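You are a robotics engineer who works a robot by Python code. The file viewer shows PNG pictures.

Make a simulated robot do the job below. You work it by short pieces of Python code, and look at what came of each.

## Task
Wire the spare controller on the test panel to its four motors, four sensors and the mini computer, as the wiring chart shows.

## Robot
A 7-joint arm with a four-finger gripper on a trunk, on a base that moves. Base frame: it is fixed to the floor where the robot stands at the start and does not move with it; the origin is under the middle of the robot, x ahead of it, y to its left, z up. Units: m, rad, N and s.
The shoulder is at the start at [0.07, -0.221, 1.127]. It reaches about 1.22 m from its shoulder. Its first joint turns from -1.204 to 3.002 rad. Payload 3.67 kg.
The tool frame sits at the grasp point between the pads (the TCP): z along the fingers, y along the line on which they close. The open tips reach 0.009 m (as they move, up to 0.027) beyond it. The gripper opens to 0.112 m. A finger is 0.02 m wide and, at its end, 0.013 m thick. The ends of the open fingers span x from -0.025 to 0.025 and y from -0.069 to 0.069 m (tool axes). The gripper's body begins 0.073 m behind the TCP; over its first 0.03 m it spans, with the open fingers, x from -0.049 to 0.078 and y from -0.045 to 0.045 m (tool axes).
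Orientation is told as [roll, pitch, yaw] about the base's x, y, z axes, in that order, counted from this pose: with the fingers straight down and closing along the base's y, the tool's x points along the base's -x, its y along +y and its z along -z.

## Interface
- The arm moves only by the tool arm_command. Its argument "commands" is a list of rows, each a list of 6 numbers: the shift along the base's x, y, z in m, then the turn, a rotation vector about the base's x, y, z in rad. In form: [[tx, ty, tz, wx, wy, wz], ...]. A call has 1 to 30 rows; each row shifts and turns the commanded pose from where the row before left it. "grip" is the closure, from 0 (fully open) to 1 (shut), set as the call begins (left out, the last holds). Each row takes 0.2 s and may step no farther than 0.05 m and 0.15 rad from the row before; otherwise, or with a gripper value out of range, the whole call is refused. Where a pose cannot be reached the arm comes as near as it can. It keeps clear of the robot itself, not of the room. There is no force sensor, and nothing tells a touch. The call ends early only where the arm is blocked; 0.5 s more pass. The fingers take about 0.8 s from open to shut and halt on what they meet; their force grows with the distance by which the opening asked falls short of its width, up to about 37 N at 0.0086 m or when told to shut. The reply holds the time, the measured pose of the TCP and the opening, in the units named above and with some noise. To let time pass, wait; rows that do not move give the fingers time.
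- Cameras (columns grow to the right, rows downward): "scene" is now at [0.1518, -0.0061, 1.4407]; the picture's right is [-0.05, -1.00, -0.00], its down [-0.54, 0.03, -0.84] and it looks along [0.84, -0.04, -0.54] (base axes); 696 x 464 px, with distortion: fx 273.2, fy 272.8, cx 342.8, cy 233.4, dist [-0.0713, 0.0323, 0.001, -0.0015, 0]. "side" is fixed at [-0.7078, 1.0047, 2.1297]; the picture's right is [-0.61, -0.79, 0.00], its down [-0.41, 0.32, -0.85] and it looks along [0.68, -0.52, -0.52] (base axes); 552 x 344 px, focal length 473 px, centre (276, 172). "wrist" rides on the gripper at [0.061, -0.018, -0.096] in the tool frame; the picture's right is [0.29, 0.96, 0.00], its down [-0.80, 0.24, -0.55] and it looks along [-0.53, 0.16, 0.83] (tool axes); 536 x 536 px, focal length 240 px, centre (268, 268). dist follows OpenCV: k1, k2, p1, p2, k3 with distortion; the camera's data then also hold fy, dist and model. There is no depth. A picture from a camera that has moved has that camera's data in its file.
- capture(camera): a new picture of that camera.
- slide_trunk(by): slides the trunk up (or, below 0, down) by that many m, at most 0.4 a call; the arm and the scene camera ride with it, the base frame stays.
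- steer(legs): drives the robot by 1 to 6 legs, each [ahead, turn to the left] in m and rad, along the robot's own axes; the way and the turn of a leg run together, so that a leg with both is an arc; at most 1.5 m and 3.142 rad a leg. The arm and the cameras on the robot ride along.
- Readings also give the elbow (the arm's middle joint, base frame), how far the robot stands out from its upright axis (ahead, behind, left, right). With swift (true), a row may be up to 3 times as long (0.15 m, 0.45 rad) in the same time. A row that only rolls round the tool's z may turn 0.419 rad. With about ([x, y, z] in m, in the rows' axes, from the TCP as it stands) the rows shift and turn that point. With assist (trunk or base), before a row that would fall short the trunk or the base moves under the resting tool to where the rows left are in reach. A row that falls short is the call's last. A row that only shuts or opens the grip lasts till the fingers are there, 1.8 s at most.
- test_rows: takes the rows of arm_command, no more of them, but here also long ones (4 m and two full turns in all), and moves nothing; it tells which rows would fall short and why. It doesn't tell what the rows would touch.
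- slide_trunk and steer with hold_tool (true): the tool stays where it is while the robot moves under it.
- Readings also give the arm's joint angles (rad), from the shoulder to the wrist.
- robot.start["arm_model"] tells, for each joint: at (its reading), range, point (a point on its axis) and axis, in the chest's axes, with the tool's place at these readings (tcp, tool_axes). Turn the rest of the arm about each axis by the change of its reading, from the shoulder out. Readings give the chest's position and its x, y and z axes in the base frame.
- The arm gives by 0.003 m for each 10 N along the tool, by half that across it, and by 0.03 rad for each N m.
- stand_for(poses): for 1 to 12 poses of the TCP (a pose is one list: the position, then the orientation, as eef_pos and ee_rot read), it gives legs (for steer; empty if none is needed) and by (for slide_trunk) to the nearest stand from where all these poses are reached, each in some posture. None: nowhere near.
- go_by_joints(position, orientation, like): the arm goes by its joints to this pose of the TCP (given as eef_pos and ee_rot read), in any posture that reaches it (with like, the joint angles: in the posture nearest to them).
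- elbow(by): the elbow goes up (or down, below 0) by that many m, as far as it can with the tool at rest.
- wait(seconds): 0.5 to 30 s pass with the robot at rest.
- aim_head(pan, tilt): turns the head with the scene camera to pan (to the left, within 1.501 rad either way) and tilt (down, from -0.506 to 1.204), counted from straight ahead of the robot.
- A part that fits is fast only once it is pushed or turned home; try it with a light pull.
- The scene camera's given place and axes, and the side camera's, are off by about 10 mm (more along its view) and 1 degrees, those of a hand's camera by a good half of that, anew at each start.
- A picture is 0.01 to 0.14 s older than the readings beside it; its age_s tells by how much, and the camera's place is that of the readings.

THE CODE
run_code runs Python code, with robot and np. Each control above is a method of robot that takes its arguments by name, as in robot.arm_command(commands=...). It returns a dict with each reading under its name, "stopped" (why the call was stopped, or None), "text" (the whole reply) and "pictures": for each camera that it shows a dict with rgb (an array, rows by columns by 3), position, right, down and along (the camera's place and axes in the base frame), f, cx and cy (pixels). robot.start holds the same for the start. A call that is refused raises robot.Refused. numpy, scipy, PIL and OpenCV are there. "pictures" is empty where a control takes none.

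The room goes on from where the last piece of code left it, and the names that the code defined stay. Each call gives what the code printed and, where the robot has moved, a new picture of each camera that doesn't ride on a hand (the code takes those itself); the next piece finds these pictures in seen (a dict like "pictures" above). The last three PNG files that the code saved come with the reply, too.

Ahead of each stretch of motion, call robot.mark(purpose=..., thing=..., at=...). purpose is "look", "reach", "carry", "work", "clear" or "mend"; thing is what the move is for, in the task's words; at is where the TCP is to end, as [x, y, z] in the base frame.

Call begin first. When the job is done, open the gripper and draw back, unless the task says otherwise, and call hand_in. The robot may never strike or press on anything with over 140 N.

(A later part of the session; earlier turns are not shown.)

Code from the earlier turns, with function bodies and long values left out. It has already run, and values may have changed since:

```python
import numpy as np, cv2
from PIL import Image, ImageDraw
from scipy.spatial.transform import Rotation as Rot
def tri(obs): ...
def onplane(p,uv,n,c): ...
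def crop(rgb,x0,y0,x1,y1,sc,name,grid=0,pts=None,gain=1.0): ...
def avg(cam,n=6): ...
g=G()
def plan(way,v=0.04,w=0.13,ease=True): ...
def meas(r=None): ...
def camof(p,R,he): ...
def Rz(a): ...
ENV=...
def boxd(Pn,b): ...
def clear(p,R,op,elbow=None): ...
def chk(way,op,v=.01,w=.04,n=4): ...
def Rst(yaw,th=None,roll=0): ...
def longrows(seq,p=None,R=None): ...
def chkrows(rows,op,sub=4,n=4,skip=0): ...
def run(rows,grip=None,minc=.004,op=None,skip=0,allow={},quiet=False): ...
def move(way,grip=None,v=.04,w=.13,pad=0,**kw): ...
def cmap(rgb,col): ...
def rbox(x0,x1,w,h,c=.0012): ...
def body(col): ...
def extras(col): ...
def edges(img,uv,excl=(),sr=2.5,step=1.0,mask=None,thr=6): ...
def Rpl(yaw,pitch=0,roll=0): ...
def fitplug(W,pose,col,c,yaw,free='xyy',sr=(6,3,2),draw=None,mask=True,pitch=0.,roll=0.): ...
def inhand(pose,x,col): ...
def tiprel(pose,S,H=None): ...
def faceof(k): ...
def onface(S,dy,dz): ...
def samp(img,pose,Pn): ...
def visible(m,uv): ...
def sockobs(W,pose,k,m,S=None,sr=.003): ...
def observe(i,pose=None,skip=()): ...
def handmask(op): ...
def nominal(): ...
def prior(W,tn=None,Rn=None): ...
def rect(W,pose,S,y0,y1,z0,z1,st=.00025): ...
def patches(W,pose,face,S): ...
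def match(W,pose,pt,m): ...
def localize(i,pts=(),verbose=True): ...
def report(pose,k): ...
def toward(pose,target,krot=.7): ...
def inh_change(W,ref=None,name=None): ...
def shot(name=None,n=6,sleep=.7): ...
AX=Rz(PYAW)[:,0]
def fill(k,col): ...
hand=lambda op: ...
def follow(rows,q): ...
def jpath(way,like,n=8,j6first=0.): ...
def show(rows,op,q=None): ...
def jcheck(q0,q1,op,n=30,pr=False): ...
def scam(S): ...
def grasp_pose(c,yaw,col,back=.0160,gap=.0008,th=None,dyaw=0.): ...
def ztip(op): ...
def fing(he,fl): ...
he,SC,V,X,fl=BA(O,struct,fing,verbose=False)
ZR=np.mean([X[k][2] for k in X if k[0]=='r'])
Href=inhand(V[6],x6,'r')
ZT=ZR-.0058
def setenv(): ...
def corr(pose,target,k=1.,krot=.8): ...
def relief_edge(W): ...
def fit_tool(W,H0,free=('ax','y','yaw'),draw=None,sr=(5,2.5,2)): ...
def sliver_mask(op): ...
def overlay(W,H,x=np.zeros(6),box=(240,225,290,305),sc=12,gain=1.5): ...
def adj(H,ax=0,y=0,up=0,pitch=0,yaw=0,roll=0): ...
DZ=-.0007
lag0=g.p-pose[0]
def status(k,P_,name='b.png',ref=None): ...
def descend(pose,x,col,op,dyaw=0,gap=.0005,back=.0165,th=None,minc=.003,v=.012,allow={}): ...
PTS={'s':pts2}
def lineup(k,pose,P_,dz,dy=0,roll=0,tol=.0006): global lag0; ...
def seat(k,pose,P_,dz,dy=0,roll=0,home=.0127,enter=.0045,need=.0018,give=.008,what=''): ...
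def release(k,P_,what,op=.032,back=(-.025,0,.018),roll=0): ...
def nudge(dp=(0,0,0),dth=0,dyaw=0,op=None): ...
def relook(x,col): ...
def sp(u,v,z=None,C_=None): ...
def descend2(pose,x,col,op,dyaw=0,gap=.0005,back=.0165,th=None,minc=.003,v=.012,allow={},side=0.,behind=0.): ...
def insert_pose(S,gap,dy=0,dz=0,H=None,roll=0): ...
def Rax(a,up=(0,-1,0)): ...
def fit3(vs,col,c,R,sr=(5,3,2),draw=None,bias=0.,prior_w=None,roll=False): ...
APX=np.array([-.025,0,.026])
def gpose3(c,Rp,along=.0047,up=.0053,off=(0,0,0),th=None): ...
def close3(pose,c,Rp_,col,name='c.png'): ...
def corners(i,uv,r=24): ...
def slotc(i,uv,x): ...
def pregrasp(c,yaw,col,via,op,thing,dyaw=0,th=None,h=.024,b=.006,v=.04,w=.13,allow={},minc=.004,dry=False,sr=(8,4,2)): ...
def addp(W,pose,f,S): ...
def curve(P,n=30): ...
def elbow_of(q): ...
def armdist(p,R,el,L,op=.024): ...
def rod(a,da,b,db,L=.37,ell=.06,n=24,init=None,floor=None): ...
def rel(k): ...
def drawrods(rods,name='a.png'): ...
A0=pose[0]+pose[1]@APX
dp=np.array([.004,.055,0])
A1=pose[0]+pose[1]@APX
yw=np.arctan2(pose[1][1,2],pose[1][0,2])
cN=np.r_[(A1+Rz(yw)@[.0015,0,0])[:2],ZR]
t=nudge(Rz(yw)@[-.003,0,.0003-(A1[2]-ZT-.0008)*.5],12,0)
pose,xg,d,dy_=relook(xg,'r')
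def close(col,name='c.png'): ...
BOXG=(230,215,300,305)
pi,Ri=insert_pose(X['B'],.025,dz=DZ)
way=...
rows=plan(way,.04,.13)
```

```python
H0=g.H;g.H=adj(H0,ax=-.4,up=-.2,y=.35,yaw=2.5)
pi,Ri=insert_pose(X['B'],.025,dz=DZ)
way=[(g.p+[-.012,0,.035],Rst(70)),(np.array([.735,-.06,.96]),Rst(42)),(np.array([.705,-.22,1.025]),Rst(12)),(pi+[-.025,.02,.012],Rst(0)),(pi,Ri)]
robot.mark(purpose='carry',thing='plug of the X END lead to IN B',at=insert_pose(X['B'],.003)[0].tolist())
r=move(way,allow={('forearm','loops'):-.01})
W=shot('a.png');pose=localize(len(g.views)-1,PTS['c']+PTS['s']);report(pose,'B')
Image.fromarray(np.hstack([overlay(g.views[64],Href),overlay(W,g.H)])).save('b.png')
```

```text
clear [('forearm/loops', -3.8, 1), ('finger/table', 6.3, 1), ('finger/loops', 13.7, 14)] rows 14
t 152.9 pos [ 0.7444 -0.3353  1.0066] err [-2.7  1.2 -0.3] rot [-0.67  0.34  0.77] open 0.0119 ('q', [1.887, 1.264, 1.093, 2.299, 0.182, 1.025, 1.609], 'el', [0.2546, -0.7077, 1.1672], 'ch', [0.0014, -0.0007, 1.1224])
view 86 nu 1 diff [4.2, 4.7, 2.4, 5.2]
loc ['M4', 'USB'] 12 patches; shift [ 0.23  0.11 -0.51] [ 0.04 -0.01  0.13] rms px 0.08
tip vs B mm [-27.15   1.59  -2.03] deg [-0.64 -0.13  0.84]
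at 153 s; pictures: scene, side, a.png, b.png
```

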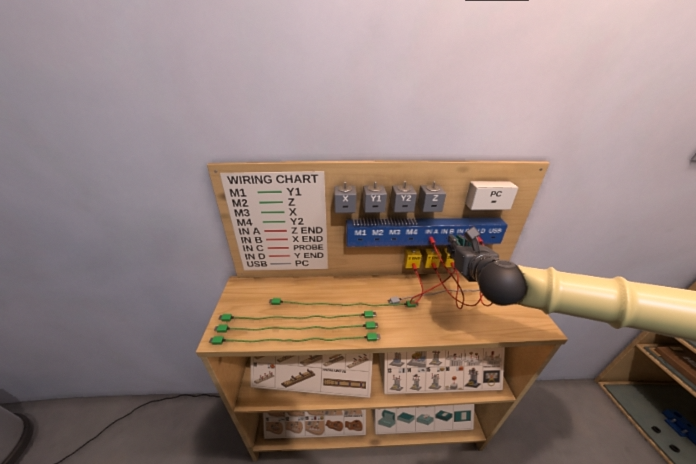

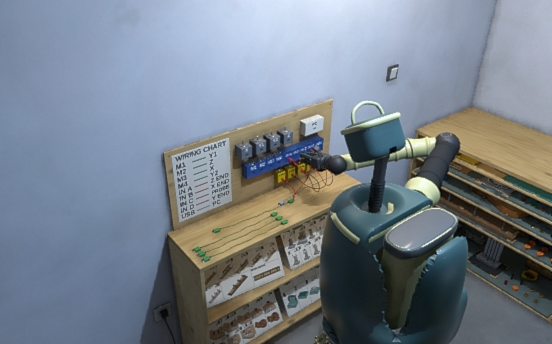

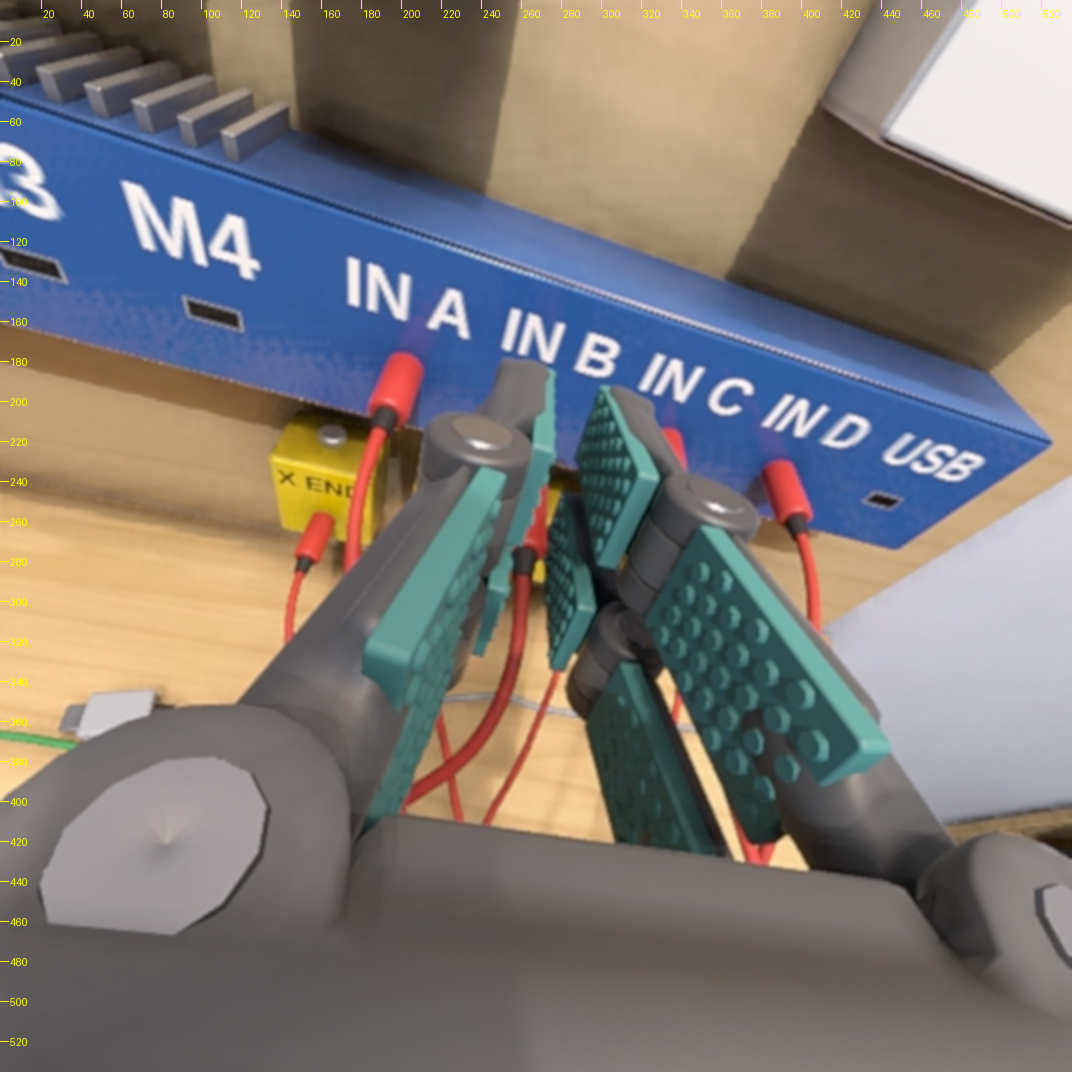

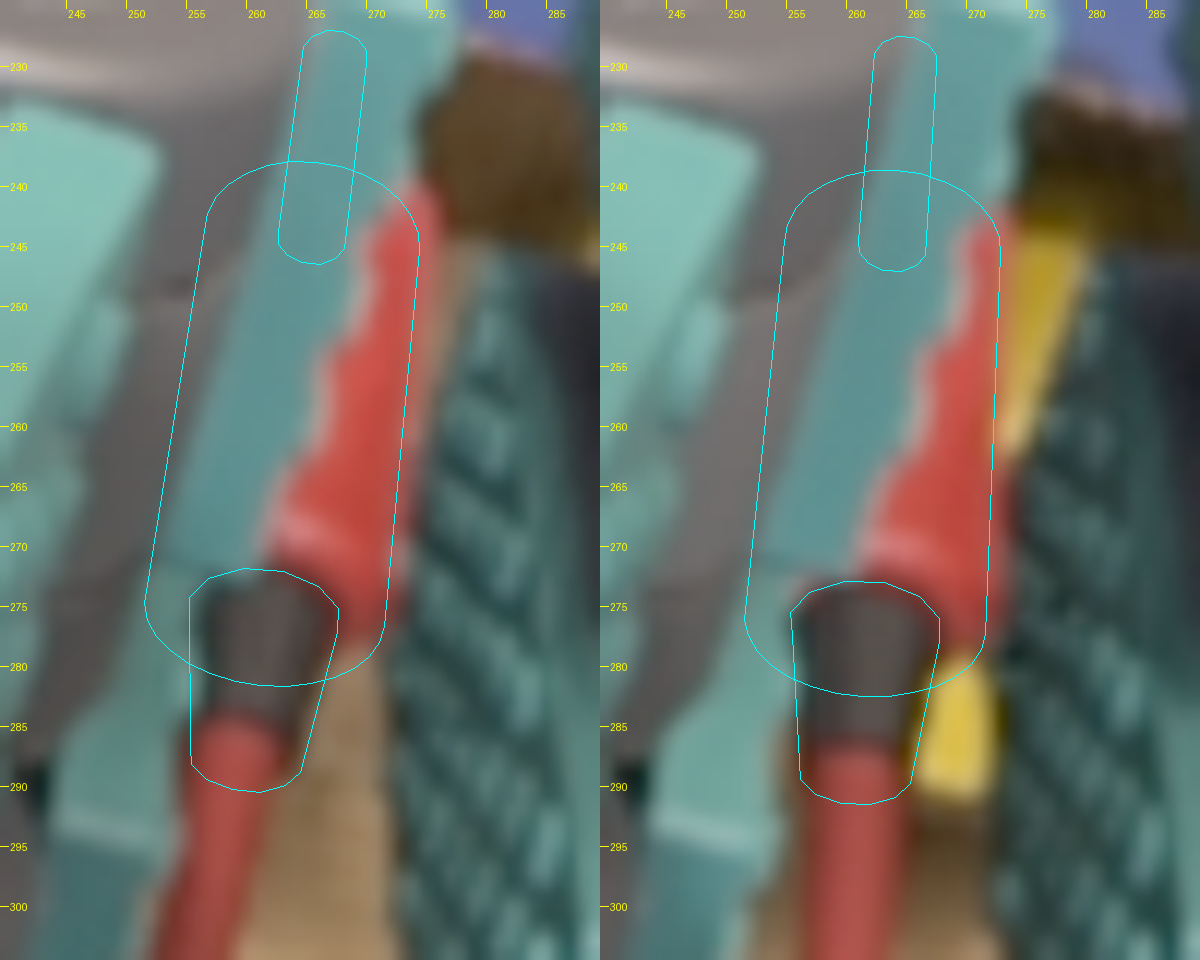

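```python
S=avg('scene',8);C=scam(S);D_=avg('side',8)
a=crop(S['rgb'],380,230,480,320,8,None,10,gain=1.3);b=crop(D_['rgb'],265,150,345,222,10,None,10,gain=1.3)
Image.fromarray(np.hstack([np.array(a),np.array(b)])).save('a.png')
```

```text
at 153 s; pictures: a.png
```

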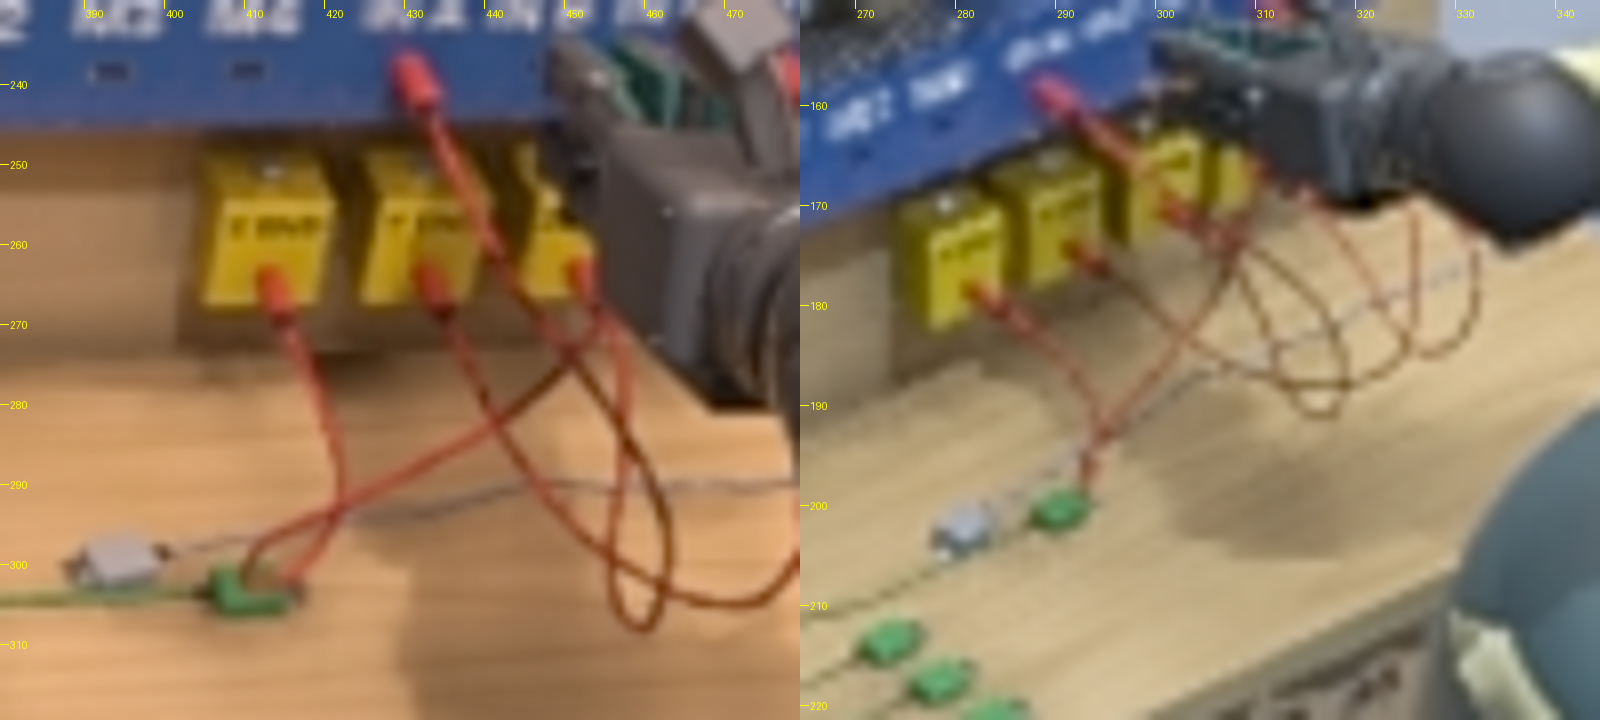

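```python
pose=lineup('B',pose,PTS['c'],DZ)
pose,ok=seat('B',pose,PTS['c'],DZ,home=.0135,what='the IN B socket');print(ok)
if ok: pose=release('B',PTS['c'],'IN B')
```

```text
t 154.3 pos [ 0.7706 -0.3372  1.0072] err [-0.5  0.7 -0.8] rot [-1.09  0.72  0.77] open 0.0119 
view 87 nu 1 diff [9.9, 0.9, 1.1, 15.8]
loc ['M4', 'USB'] 9 patches; shift [-0.84 -0.74  0.37] [-0.03 -0.04  0.14] rms px 0.12
tip vs B mm [-2.75 -1.45 -0.99] deg [-0.59 -0.08  0.37]
t 155.1 pos [ 0.7696 -0.3366  1.0066] err [-1.1 -0.2 -1.5] rot [-0.95  0.59  0.65] open 0.0119 
view 88 nu 1 diff [3.0, 13.3, 2.9, 7.4]
loc ['M4', 'USB'] 9 patches; shift [-0.51 -0.64  0.36] [-0.04 -0.04  0.09] rms px 0.12
tip vs B mm [-3.5  -0.28 -0.21] deg [-0.03 -0.5  -0.14]
t 156.0 pos [ 0.7746 -0.3355  1.0063] err [-4.1  0.7 -1.3] rot [-0.99  0.42  0.77] open 0.0119 
view 89 nu 1 diff [1.5, 5.9, 2.8, 1.3]
loc ['M4', 'USB'] 9 patches; shift [ 0.55 -0.32  0.08] [ 0.12 -0.05  0.01] rms px 0.15
tip vs B mm [ 2.59  0.46 -0.74] deg [-0.09 -0.64 -0.12]
give [ 2.  -0.5  0.2]
t 157.3 pos [ 0.7852 -0.3358  1.0078] err [-10.5   0.4   0.2] rot [-1.01  1.4   0.85] open 0.0119 
view 90 nu 1 diff [1.2, 0.8, 7.2, 6.4]
loc ['M4', 'USB'] 6 patches; shift [-0.25 -0.57 -0.41] [ 0.07 -0.05  0.03] rms px 0.17
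tip vs B mm [12.17  0.49 -0.65] deg [-0.09  0.31 -0.  ]
give [ 9.  -0.4 -0.7]
NOT HOME
False
at 157 s; pictures: scene, side, b.png
```

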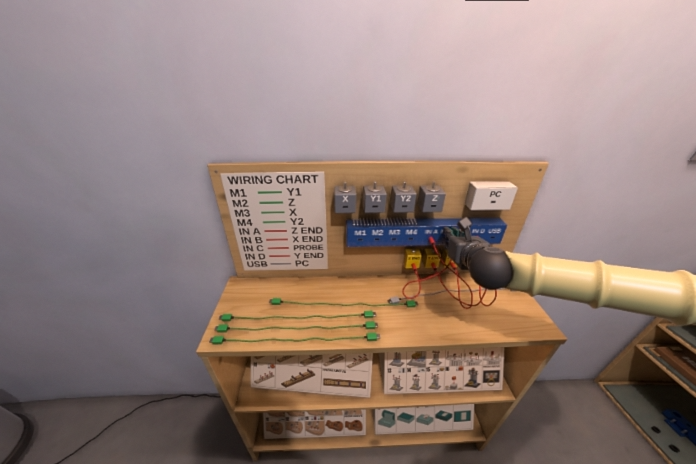

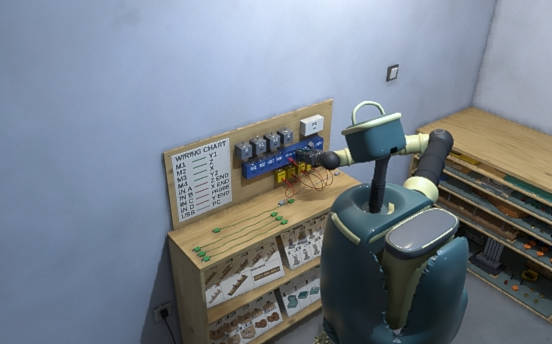

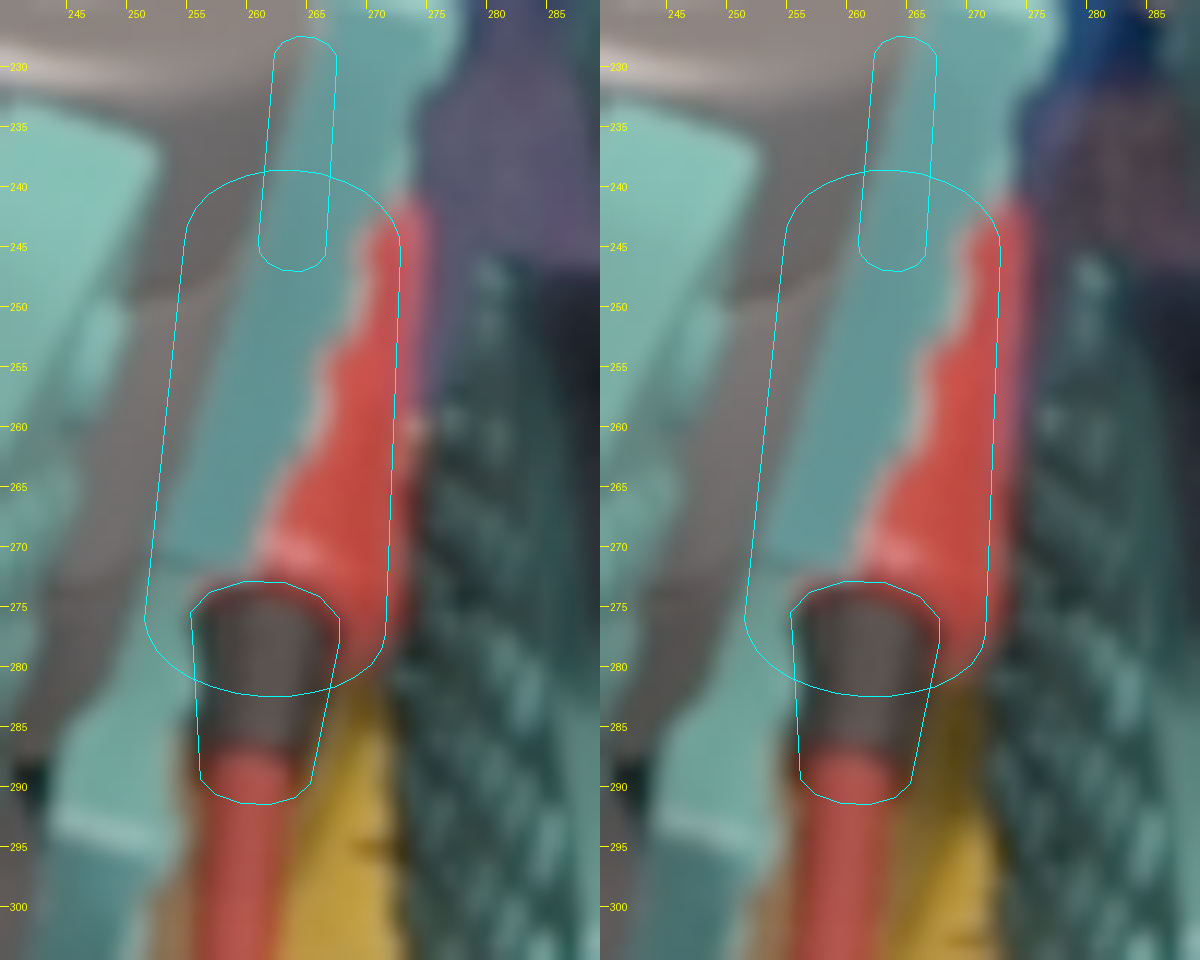

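```python
def reliefrow(W,u0=257,u1=262,v0=280,v1=296):
    a=W['rgb'][v0:v1,u0:u1].astype(float).mean(1);s=a[:,0]-a[:,1];h=(s[:3].mean()+s[-3:].mean())/2;i=np.argmax(s>h);return v0+i-1+(h-s[i-1])/(s[i]-s[i-1])
for i,k in((56,'D'),(57,'D'),(67,'C'),(68,'C'),(77,'A'),(78,'A'),(90,'B')):
    W=g.views[i];v=reliefrow(W);P=onplane(camof(*W['pose'],he),(259.5,v),(0,0,1),X[k][2]+.0017);print(k,round(v,2),((P-X[k])*1e3).round(2))
```

```text
D 289.78 [-3.298e+01  3.000e-02  1.700e+00]
D 289.72 [-33.25   0.25   1.7 ]
C 284.9 [-33.47   1.     1.7 ]
C 285.05 [-33.92   1.     1.7 ]
A 289.12 [-33.55   0.34   1.7 ]
A 289.1 [-33.99   0.55   1.7 ]
B 287.31 [-34.37   1.79   1.7 ]
at 157 s; pictures: none, as the robot has not moved
```

```python
def rotabout(P,rv):
    D=Rot.from_rotvec(np.radians(rv)).as_matrix();return P+D@(g.p-P),D@g.R
def tipx(pose):
    p,R=pose;return [round(float((p+R@[.025,y,.026])[0]-X['B'][0])*1e3,2) for y in(-.019,-.006,.006,.019)]
print('upper tips vs face',tipx(pose),[tipx(g.views[i]['pose']) for i in(56,67,77)])
robot.mark(purpose='work',thing='press the plug home in the IN B socket',at=pose[0].tolist())
t=rotabout(X['B']+(g.p-pose[0]),[0,-.6,1.8])
r=move([t],minc=-.012,quiet=True)
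pose,t_=status('B',PTS['c']);W=g.views[-1];v=reliefrow(W);print(v,(onplane(camof(*pose,he),(259.5,v),(0,0,1),X['B'][2]+.0017)-X['B'])*1e3,tipx(pose))
```

```text
upper tips vs face [-2.71, -3.32, -3.89, -4.5] [[-1.68, -1.73, -1.78, -1.83], [-4.2, -4.15, -4.1, -4.05], [-1.8, -1.78, -1.76, -1.74]]
t 157.8 pos [ 0.786  -0.3373  1.0074] err [-9.5  0.1  0.2] rot [-0.49  1.49  0.74] open 0.0119 
view 91 nu 1 diff [11.3, 15.8, 2.3, 13.9]
loc ['M4', 'USB'] 5 patches; shift [-0.22 -0.4   0.31] [ 0.06 -0.05  0.05] rms px 0.16
tip vs B mm [12.4   1.28 -0.49] deg [ 0.48 -0.11  1.76]
give [ 8.6 -0.6 -0.9]
287.36424731182797 [-34.32972138   1.15423731   1.7       ] [-3.34, -3.56, -3.75, -3.96]
at 158 s; pictures: scene, side, b.png
```

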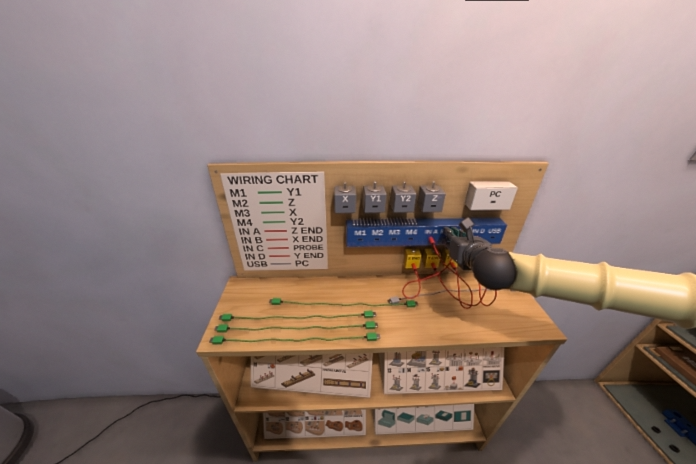

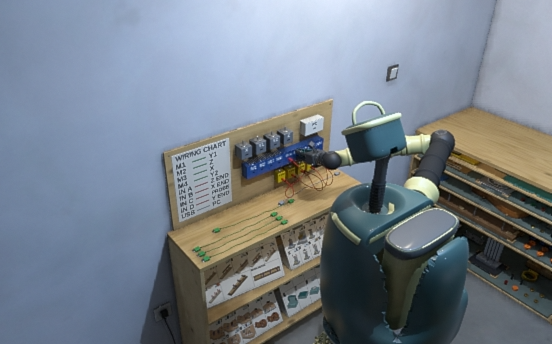

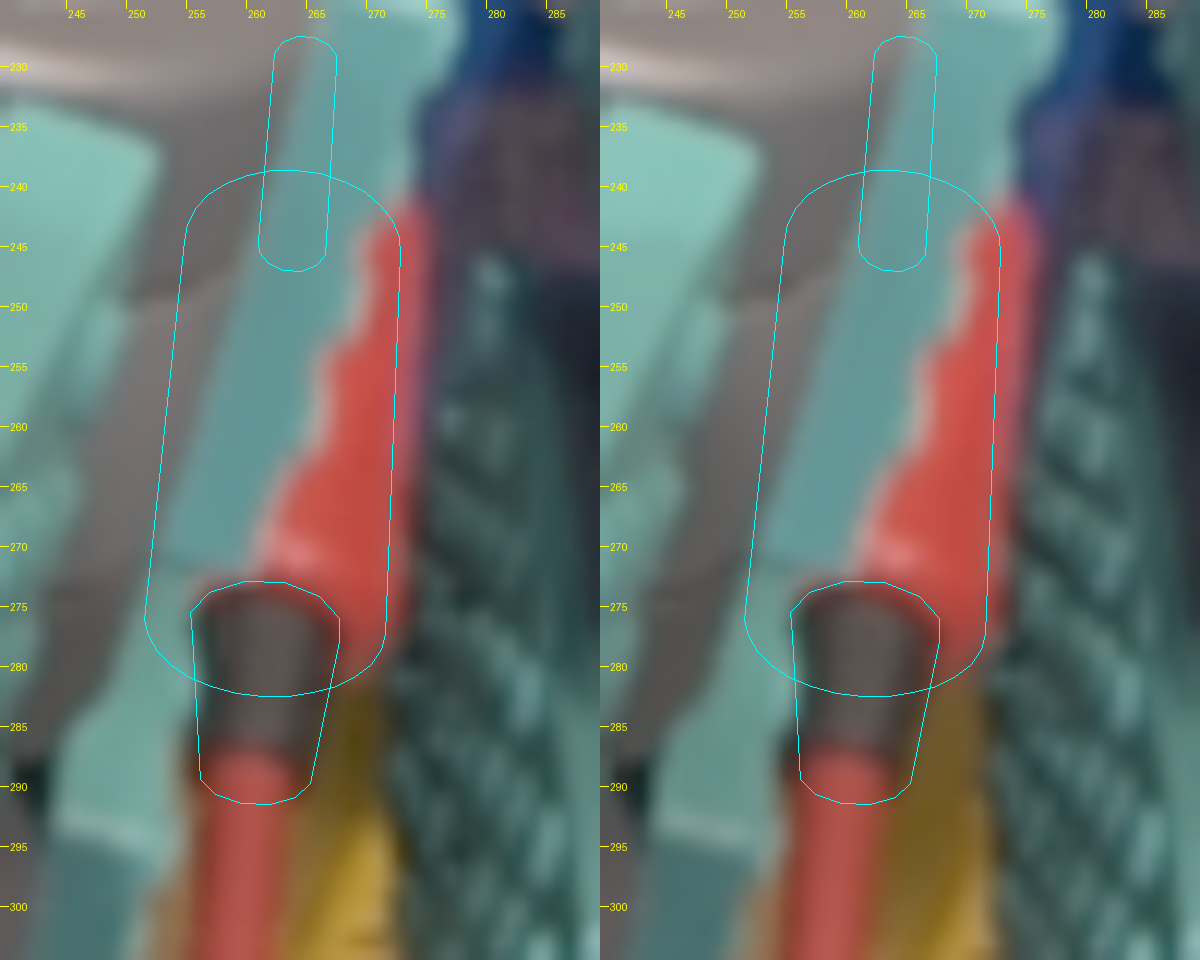

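```python
def pulltest(k,pose,P_,what,t0):
    robot.mark(purpose='work',thing=f'light pull on the plug in {what}',at=(pose[0]).tolist())
    r=move([(g.p-AX*((g.p-pose[0]-lag0)@AX+.0025),g.R)],v=.006,minc=-.012,quiet=True)
    pose,t2=status(k,P_,None)
    ok=t2[0]>t0-.0007;print('held' if ok else 'CAME LOOSE');return pose,ok
pose,ok=pulltest('B',pose,PTS['c'],'the IN B socket',t_[0])
if ok: pose=release('B',PTS['c'],'IN B')
```

```text
t 158.7 pos [ 0.7838 -0.3371  1.0075] err [-0.5  0.2  0.3] rot [-0.57  0.58  0.68] open 0.0119 
view 92 nu 1 diff [11.5, 0.8, 3.2, 13.0]
loc ['M4', 'USB'] 5 patches; shift [ 0.35 -0.21 -0.04] [ 0.05 -0.06  0.05] rms px 0.18
tip vs B mm [12.3   1.21 -0.25] deg [ 0.38 -1.04  1.7 ]
give [-2.  -0.6 -0.4]
held
t 160.5 pos [ 0.7591 -0.337   1.0245] err [-0.2  0.3 -0.7] rot [-0.48  0.51  0.78] open 0.0314 
view 93 nu 1 diff [8.9, 0.9, 13.0, 13.0]
loc ['M4'] 6 patches; shift [ 0.07 -0.03  0.07] [-0.01 -0.    0.03] rms px 0.04
SEAT B [-1.285e+01 -1.000e-02  0.000e+00] 71 0.61
at 160 s; pictures: scene, side, a.png, c.png
```

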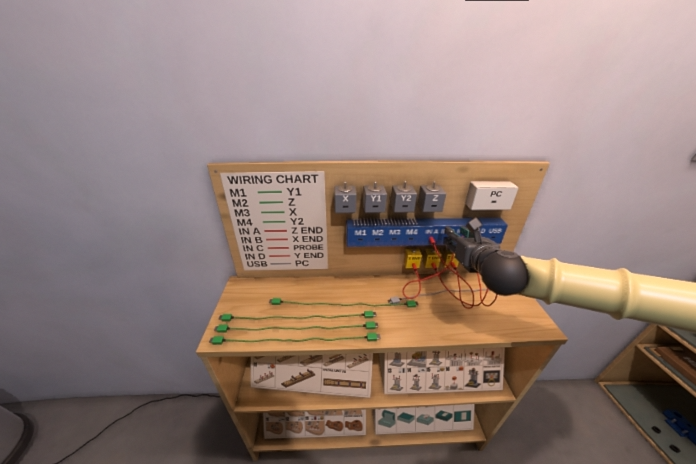

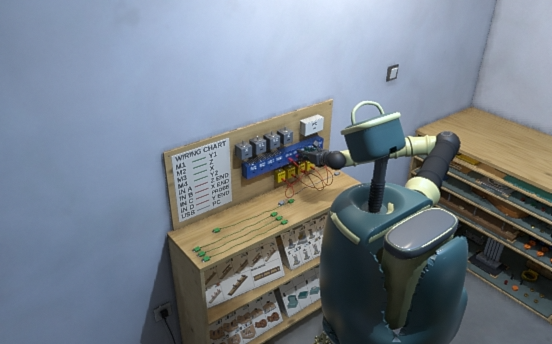

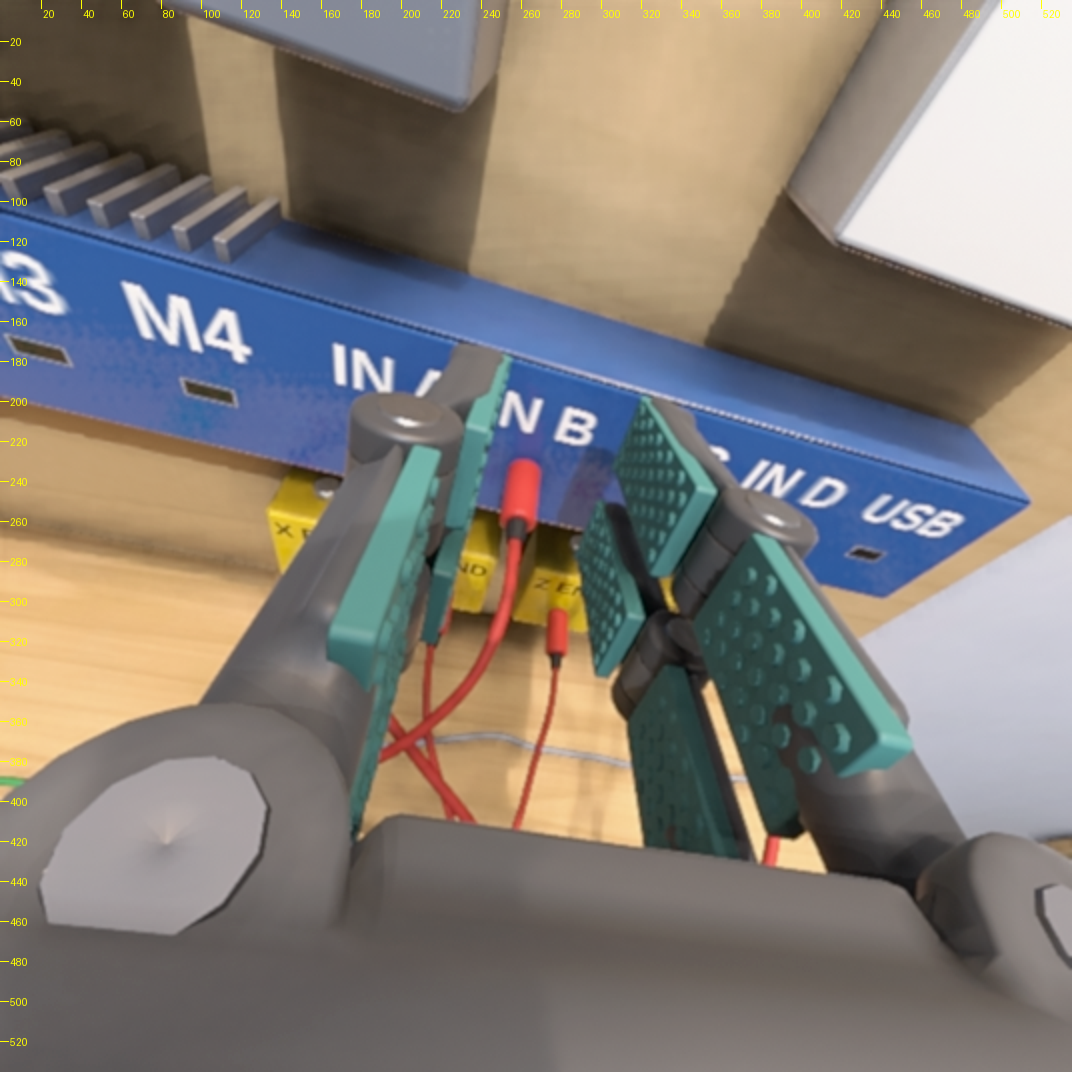

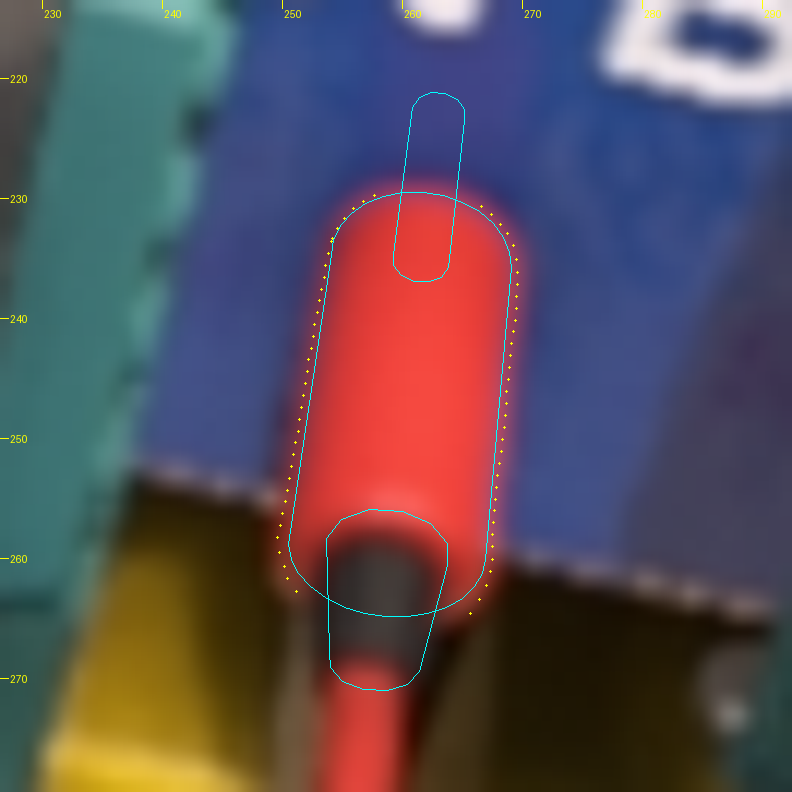

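```python
S=avg('scene',8);C=scam(S);D_=avg('side',8)
a=crop(S['rgb'],370,230,530,330,7,None,10,gain=1.3);b=crop(D_['rgb'],265,150,345,220,10,None,10,gain=1.3)
Image.fromarray(np.hstack([np.array(a),np.array(b)])).save('a.png')
print(sp(394,299.5,.8058),sp(388,300.7,.8058),sp(400,298.3,.8058),sp(410,303,.8058))
crop(g.views[86]['rgb'],0,320,110,400,9,'b.png',10)
```

```text
[ 0.74514144 -0.18441671  0.8058    ] [ 0.74099864 -0.16505231  0.8058    ] [ 0.74931111 -0.20399549  0.8058    ] [ 0.728739 -0.230587  0.8058  ]
at 160 s; pictures: a.png, b.png
```

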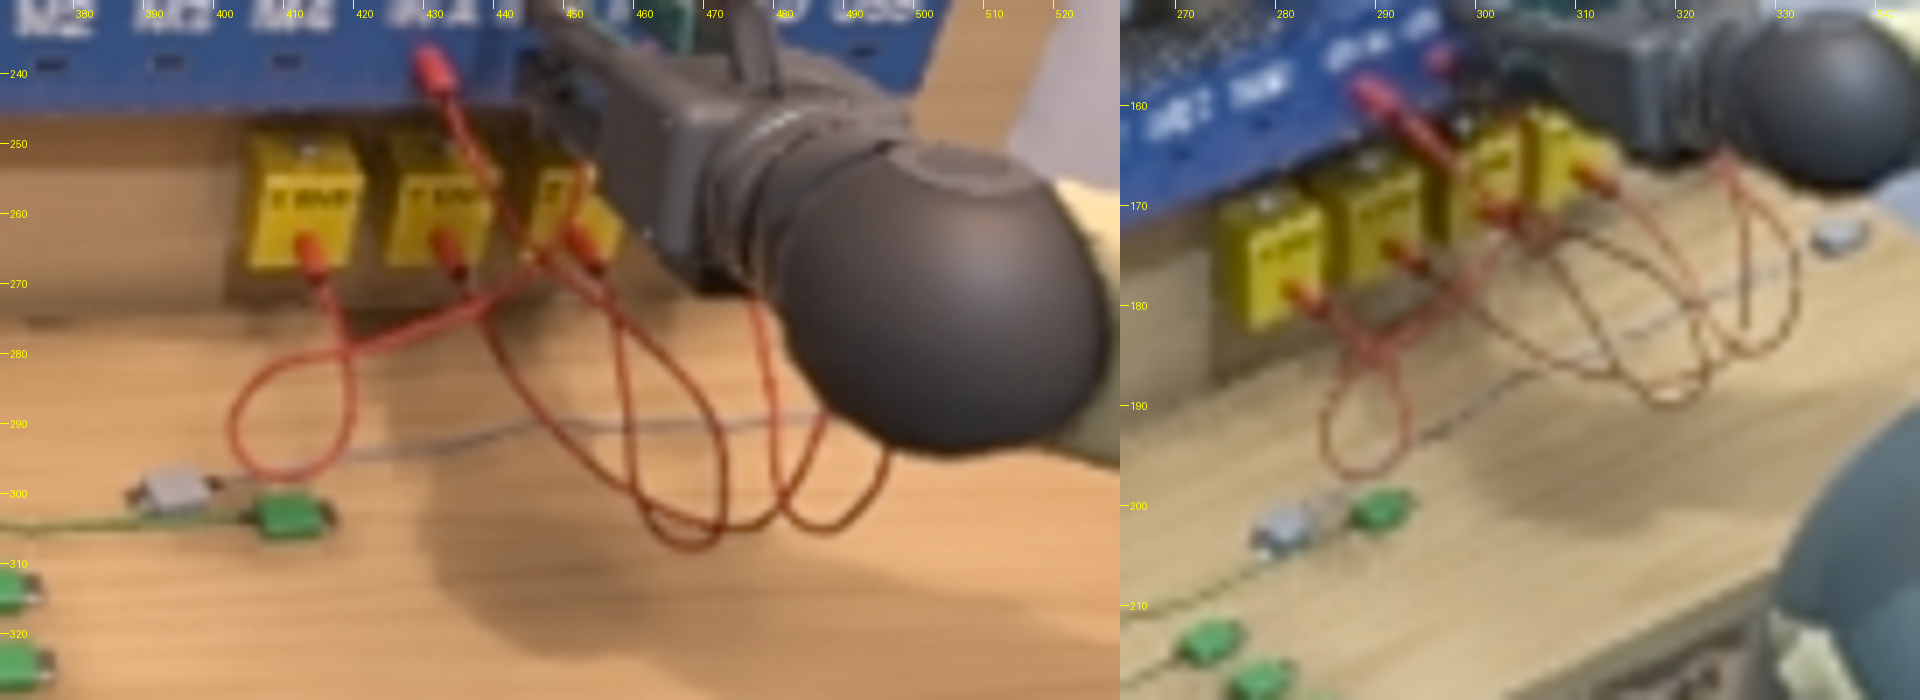

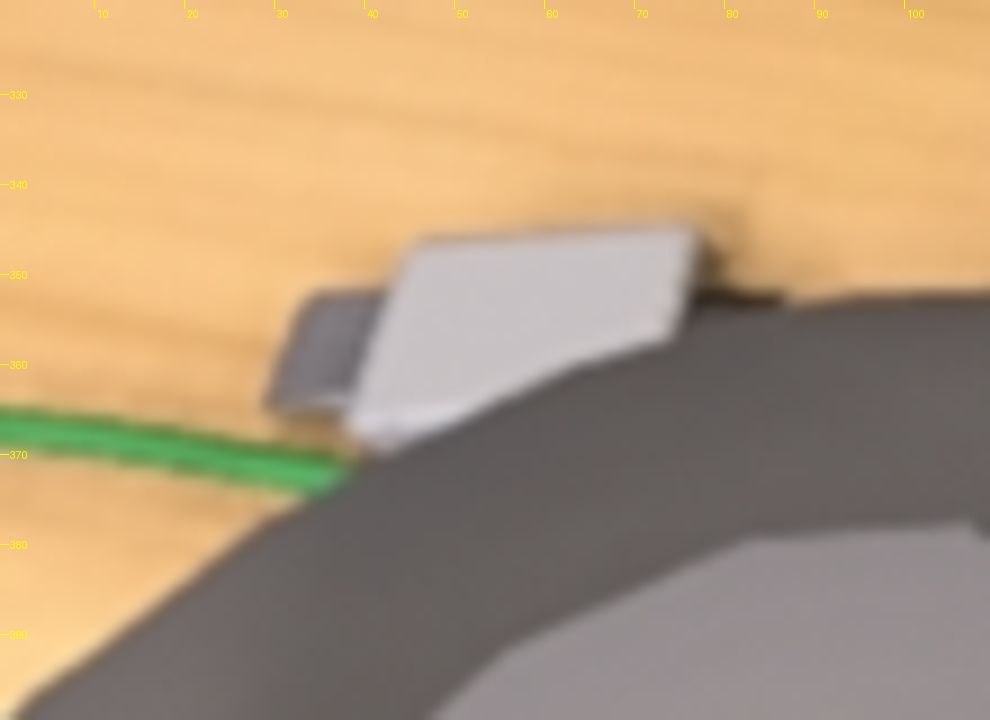

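```python
W=g.views[70];pz=prior(W);ZG=ZT+.0052
c=onplane(camof(*pz,he),(181,149),(0,0,1),ZG);xu,inf=fitplug(W,pz,'u',c,np.radians(-90),'xyy',sr=(4,3,2),draw='b.png');print(xu[:3],np.degrees(xu[3]),inf)
print('XE loop',tri([(C,(410,298)),(D_,(289,197))]),tri([(C,(410,303)),(D_,(291,200.5))]),tri([(C,(417.5,280)),(D_,(290.5,185))]))
```

```text
[ 0.77858057 -0.59382684  0.80573146] -89.86259530193249 {'n': 66, 'rms': 0.802780592490463, 'bias': 0.770240332983505, 'uv': array([181.29725978, 148.81730269])}
XE loop (array([ 0.77224384, -0.23669682,  0.80144979]), [0.014277728196223293, 0.01427772819622336]) (array([ 0.75610178, -0.23467817,  0.79260867]), [0.011824911967544462, 0.011824911967544902]) (array([ 0.79760095, -0.26216882,  0.85068748]), [0.011420874900012661, 0.011420874900012937])
at 160 s; pictures: b.png
```

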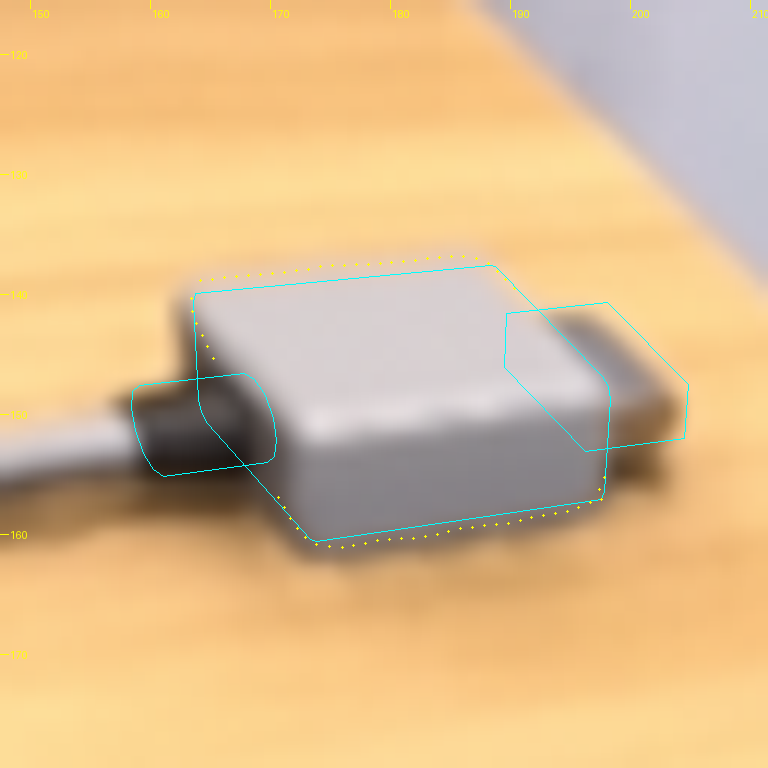

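```python
ENV['loops']=(.68,.80,-.49,-.30,.80,.962);ENV['loopX']=(.73,.80,-.30,-.20,.81,.93)
ENV['ouL']=(.735,.757,-.205,-.163,ZT,ZT+.011);del ENV['ouR']
cu=np.array([.7786,-.5938,ZT+.0055])
pg,Rg=grasp_pose(cu,-np.pi/2,'u',back=.022,gap=.0008,th=4)
print([(round(d*1e3,1),a,b_) for d,a,b_ in clear(pg,Rg,.034,np.array([.3,-.7,1.25]))[:5]])
way=[(g.p+[-.07,-.03,.01],Rst(-4,68)),(np.array([.69,-.53,1.02]),Rst(-40,38)),(np.array([.755,-.605,.92]),Rst(-78,10)),(pg+[0,0,.03],Rg)]
rows=plan(way,.045,.135);show(rows,.034,np.array(g.last['joint angles']))
```

```text
[(np.float64(0.5), 'finger', 'table'), (np.float64(21.1), 'finger', 'cab'), (np.float64(34.9), 'box', 'ctrl'), (np.float64(36.7), 'wrist', 'ctrl'), (np.float64(39.2), 'forearm', 'ctrl')]
17 every row is in reach [(('finger', 'plugB'), 18, 1), (('finger', 'plugC'), 20, 1), (('finger', 'plugA'), 22, 1)]
[[1.94 1.32 1.09 2.33 0.25 1.02 1.57 0.  ]
 [2.03 1.4  1.12 2.34 0.62 1.19 1.43 0.  ]
 [2.08 1.4  1.15 2.18 0.92 1.39 1.4  0.  ]
 [2.07 1.35 1.15 1.99 1.16 1.52 1.5  0.  ]
 [1.98 1.26 1.15 1.72 1.38 1.51 1.64 0.  ]
 [1.83 1.16 1.15 1.47 1.6  1.42 1.82 0.  ]]
at 160 s; pictures: scene, side
```

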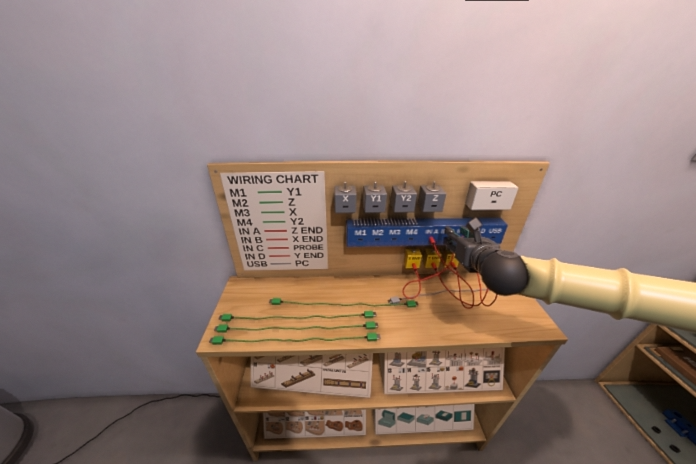

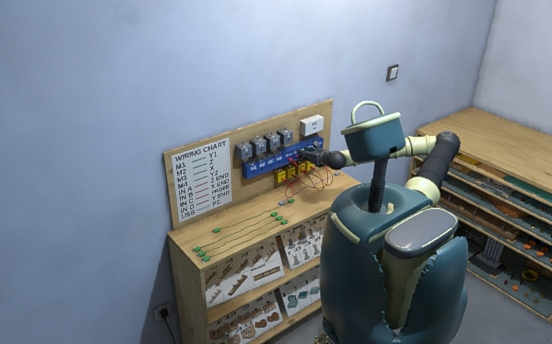

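```python
TU=10
pg,Rg=grasp_pose(cu,-np.pi/2,'u',back=.021,gap=.0008,th=TU)
seq=way[:3]+[(pg,Rg),(np.array([.765,-.72,.85]),Rst(-92,TU)),(np.array([.71,-.85,.95]),Rst(-95,TU)),(np.array([.665,-.83,1.10]),Rst(-90,20)),(np.array([.64,-.68,1.245]),Rst(-80,30)),(np.array([.63,-.30,1.25]),Rst(-80,30)),(np.array([.62,-.40,1.08]),Rst(-85,20)),(np.array([.64,-.56,.90]),Rst(-75,TU)),(np.array([.655,-.60,.83]),Rst(-65,TU)),(np.array([.65,-.585,.833]),Rst(-65,73))]
print(robot.test_rows(commands=np.array(longrows(seq)).tolist())['text'])
q=np.array(g.last['joint angles']);R_=np.vstack([plan(seq,.045,.13)]);F=follow(R_,q);print(len(F));print(F[::5].round(2))
```

```text
every row is in reach
74
[[1.93 1.31 1.09 2.32 0.24 1.01 1.58 0.  ]
 [2.05 1.41 1.13 2.3  0.73 1.26 1.41 0.  ]
 [2.08 1.37 1.15 2.05 1.09 1.5  1.46 0.  ]
 [1.98 1.25 1.14 1.71 1.39 1.51 1.64 0.  ]
 [1.79 1.12 1.11 1.46 1.53 1.37 1.91 0.  ]
 [1.85 1.24 1.13 1.21 1.54 1.44 1.6  0.  ]
 [2.08 1.34 1.18 1.31 1.37 1.69 1.52 0.  ]
 [2.28 1.33 1.26 1.54 1.24 1.96 1.49 0.  ]
 [2.52 1.19 1.03 1.81 1.44 2.01 1.79 0.  ]
 [2.46 0.9  1.11 1.94 1.74 1.98 2.23 0.  ]
 [2.41 0.9  1.11 1.99 1.79 1.92 2.35 0.  ]
 [2.28 1.19 0.98 2.06 1.58 1.71 2.22 0.  ]
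 [2.14 1.36 0.89 1.91 1.47 1.46 1.82 0.  ]
 [2.06 1.35 0.8  1.96 1.07 1.36 1.83 0.  ]
 [1.97 1.24 0.7  2.08 0.53 1.6  2.18 0.  ]]
at 160 s; pictures: scene, side
```

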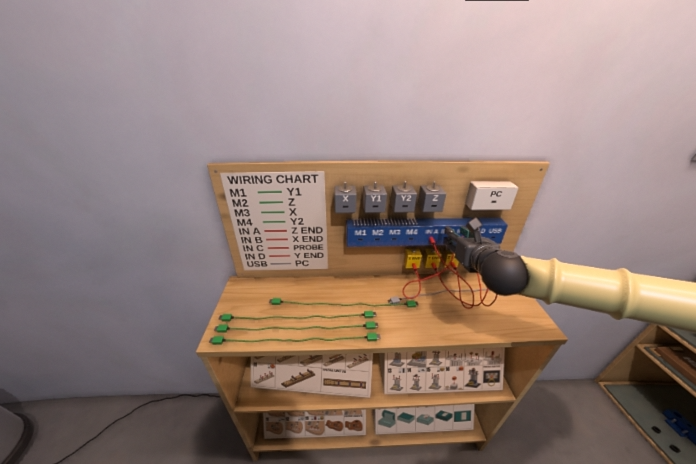

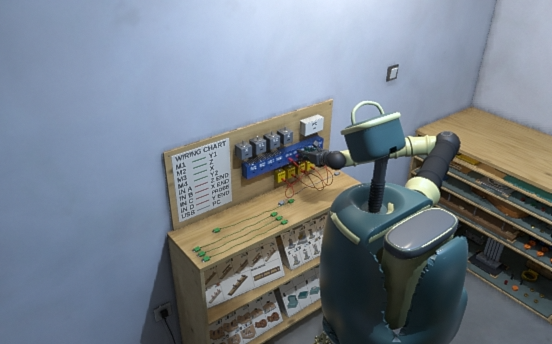

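```python
way=[(g.p+[-.07,-.03,.01],Rst(-4,68)),(np.array([.69,-.53,1.02]),Rst(-40,40)),(np.array([.75,-.60,.92]),Rst(-78,15)),(pg+[0,0,.025],Rg)]
robot.mark(purpose='reach',thing='right plug of the USB lead',at=pg.tolist())
r=move(way,grip=1-.036/.112,v=.045,w=.135,minc=.008)
W=shot('a.png');pose=prior(W);Wu1=(W,pose)
x,inf=fitplug(W,pose,'u',cu,-np.pi/2,'xyy',sr=(6,3,2),draw='b.png');print(x[:3],np.degrees(x[3]),inf)
```

```text
clear [('finger/plugB', 18.9, 1), ('wrist/pc', 19.0, 17), ('finger/plugC', 19.2, 1)] rows 17
t 164.3 pos [ 0.7778 -0.6052  0.8525] err [-0.8 -0.3 -3.8] rot [ 0.49 -0.17  0.96] open 0.0357 ('q', [1.792, 1.133, 1.15, 1.477, 1.524, 1.408, 1.895], 'el', [0.3163, -0.6762, 1.168], 'ch', [0.0011, -0.0008, 1.1267])
view 94 nu 1 diff [1.8, 6.1, 9.0, 11.0]
[ 0.77630377 -0.59032159  0.80603146] -86.98889391758793 {'n': 83, 'rms': 0.9434510700010592, 'bias': 0.5543086991692121, 'uv': array([264.7067229 , 251.27874465])}
at 164 s; pictures: scene, side, a.png, b.png
```

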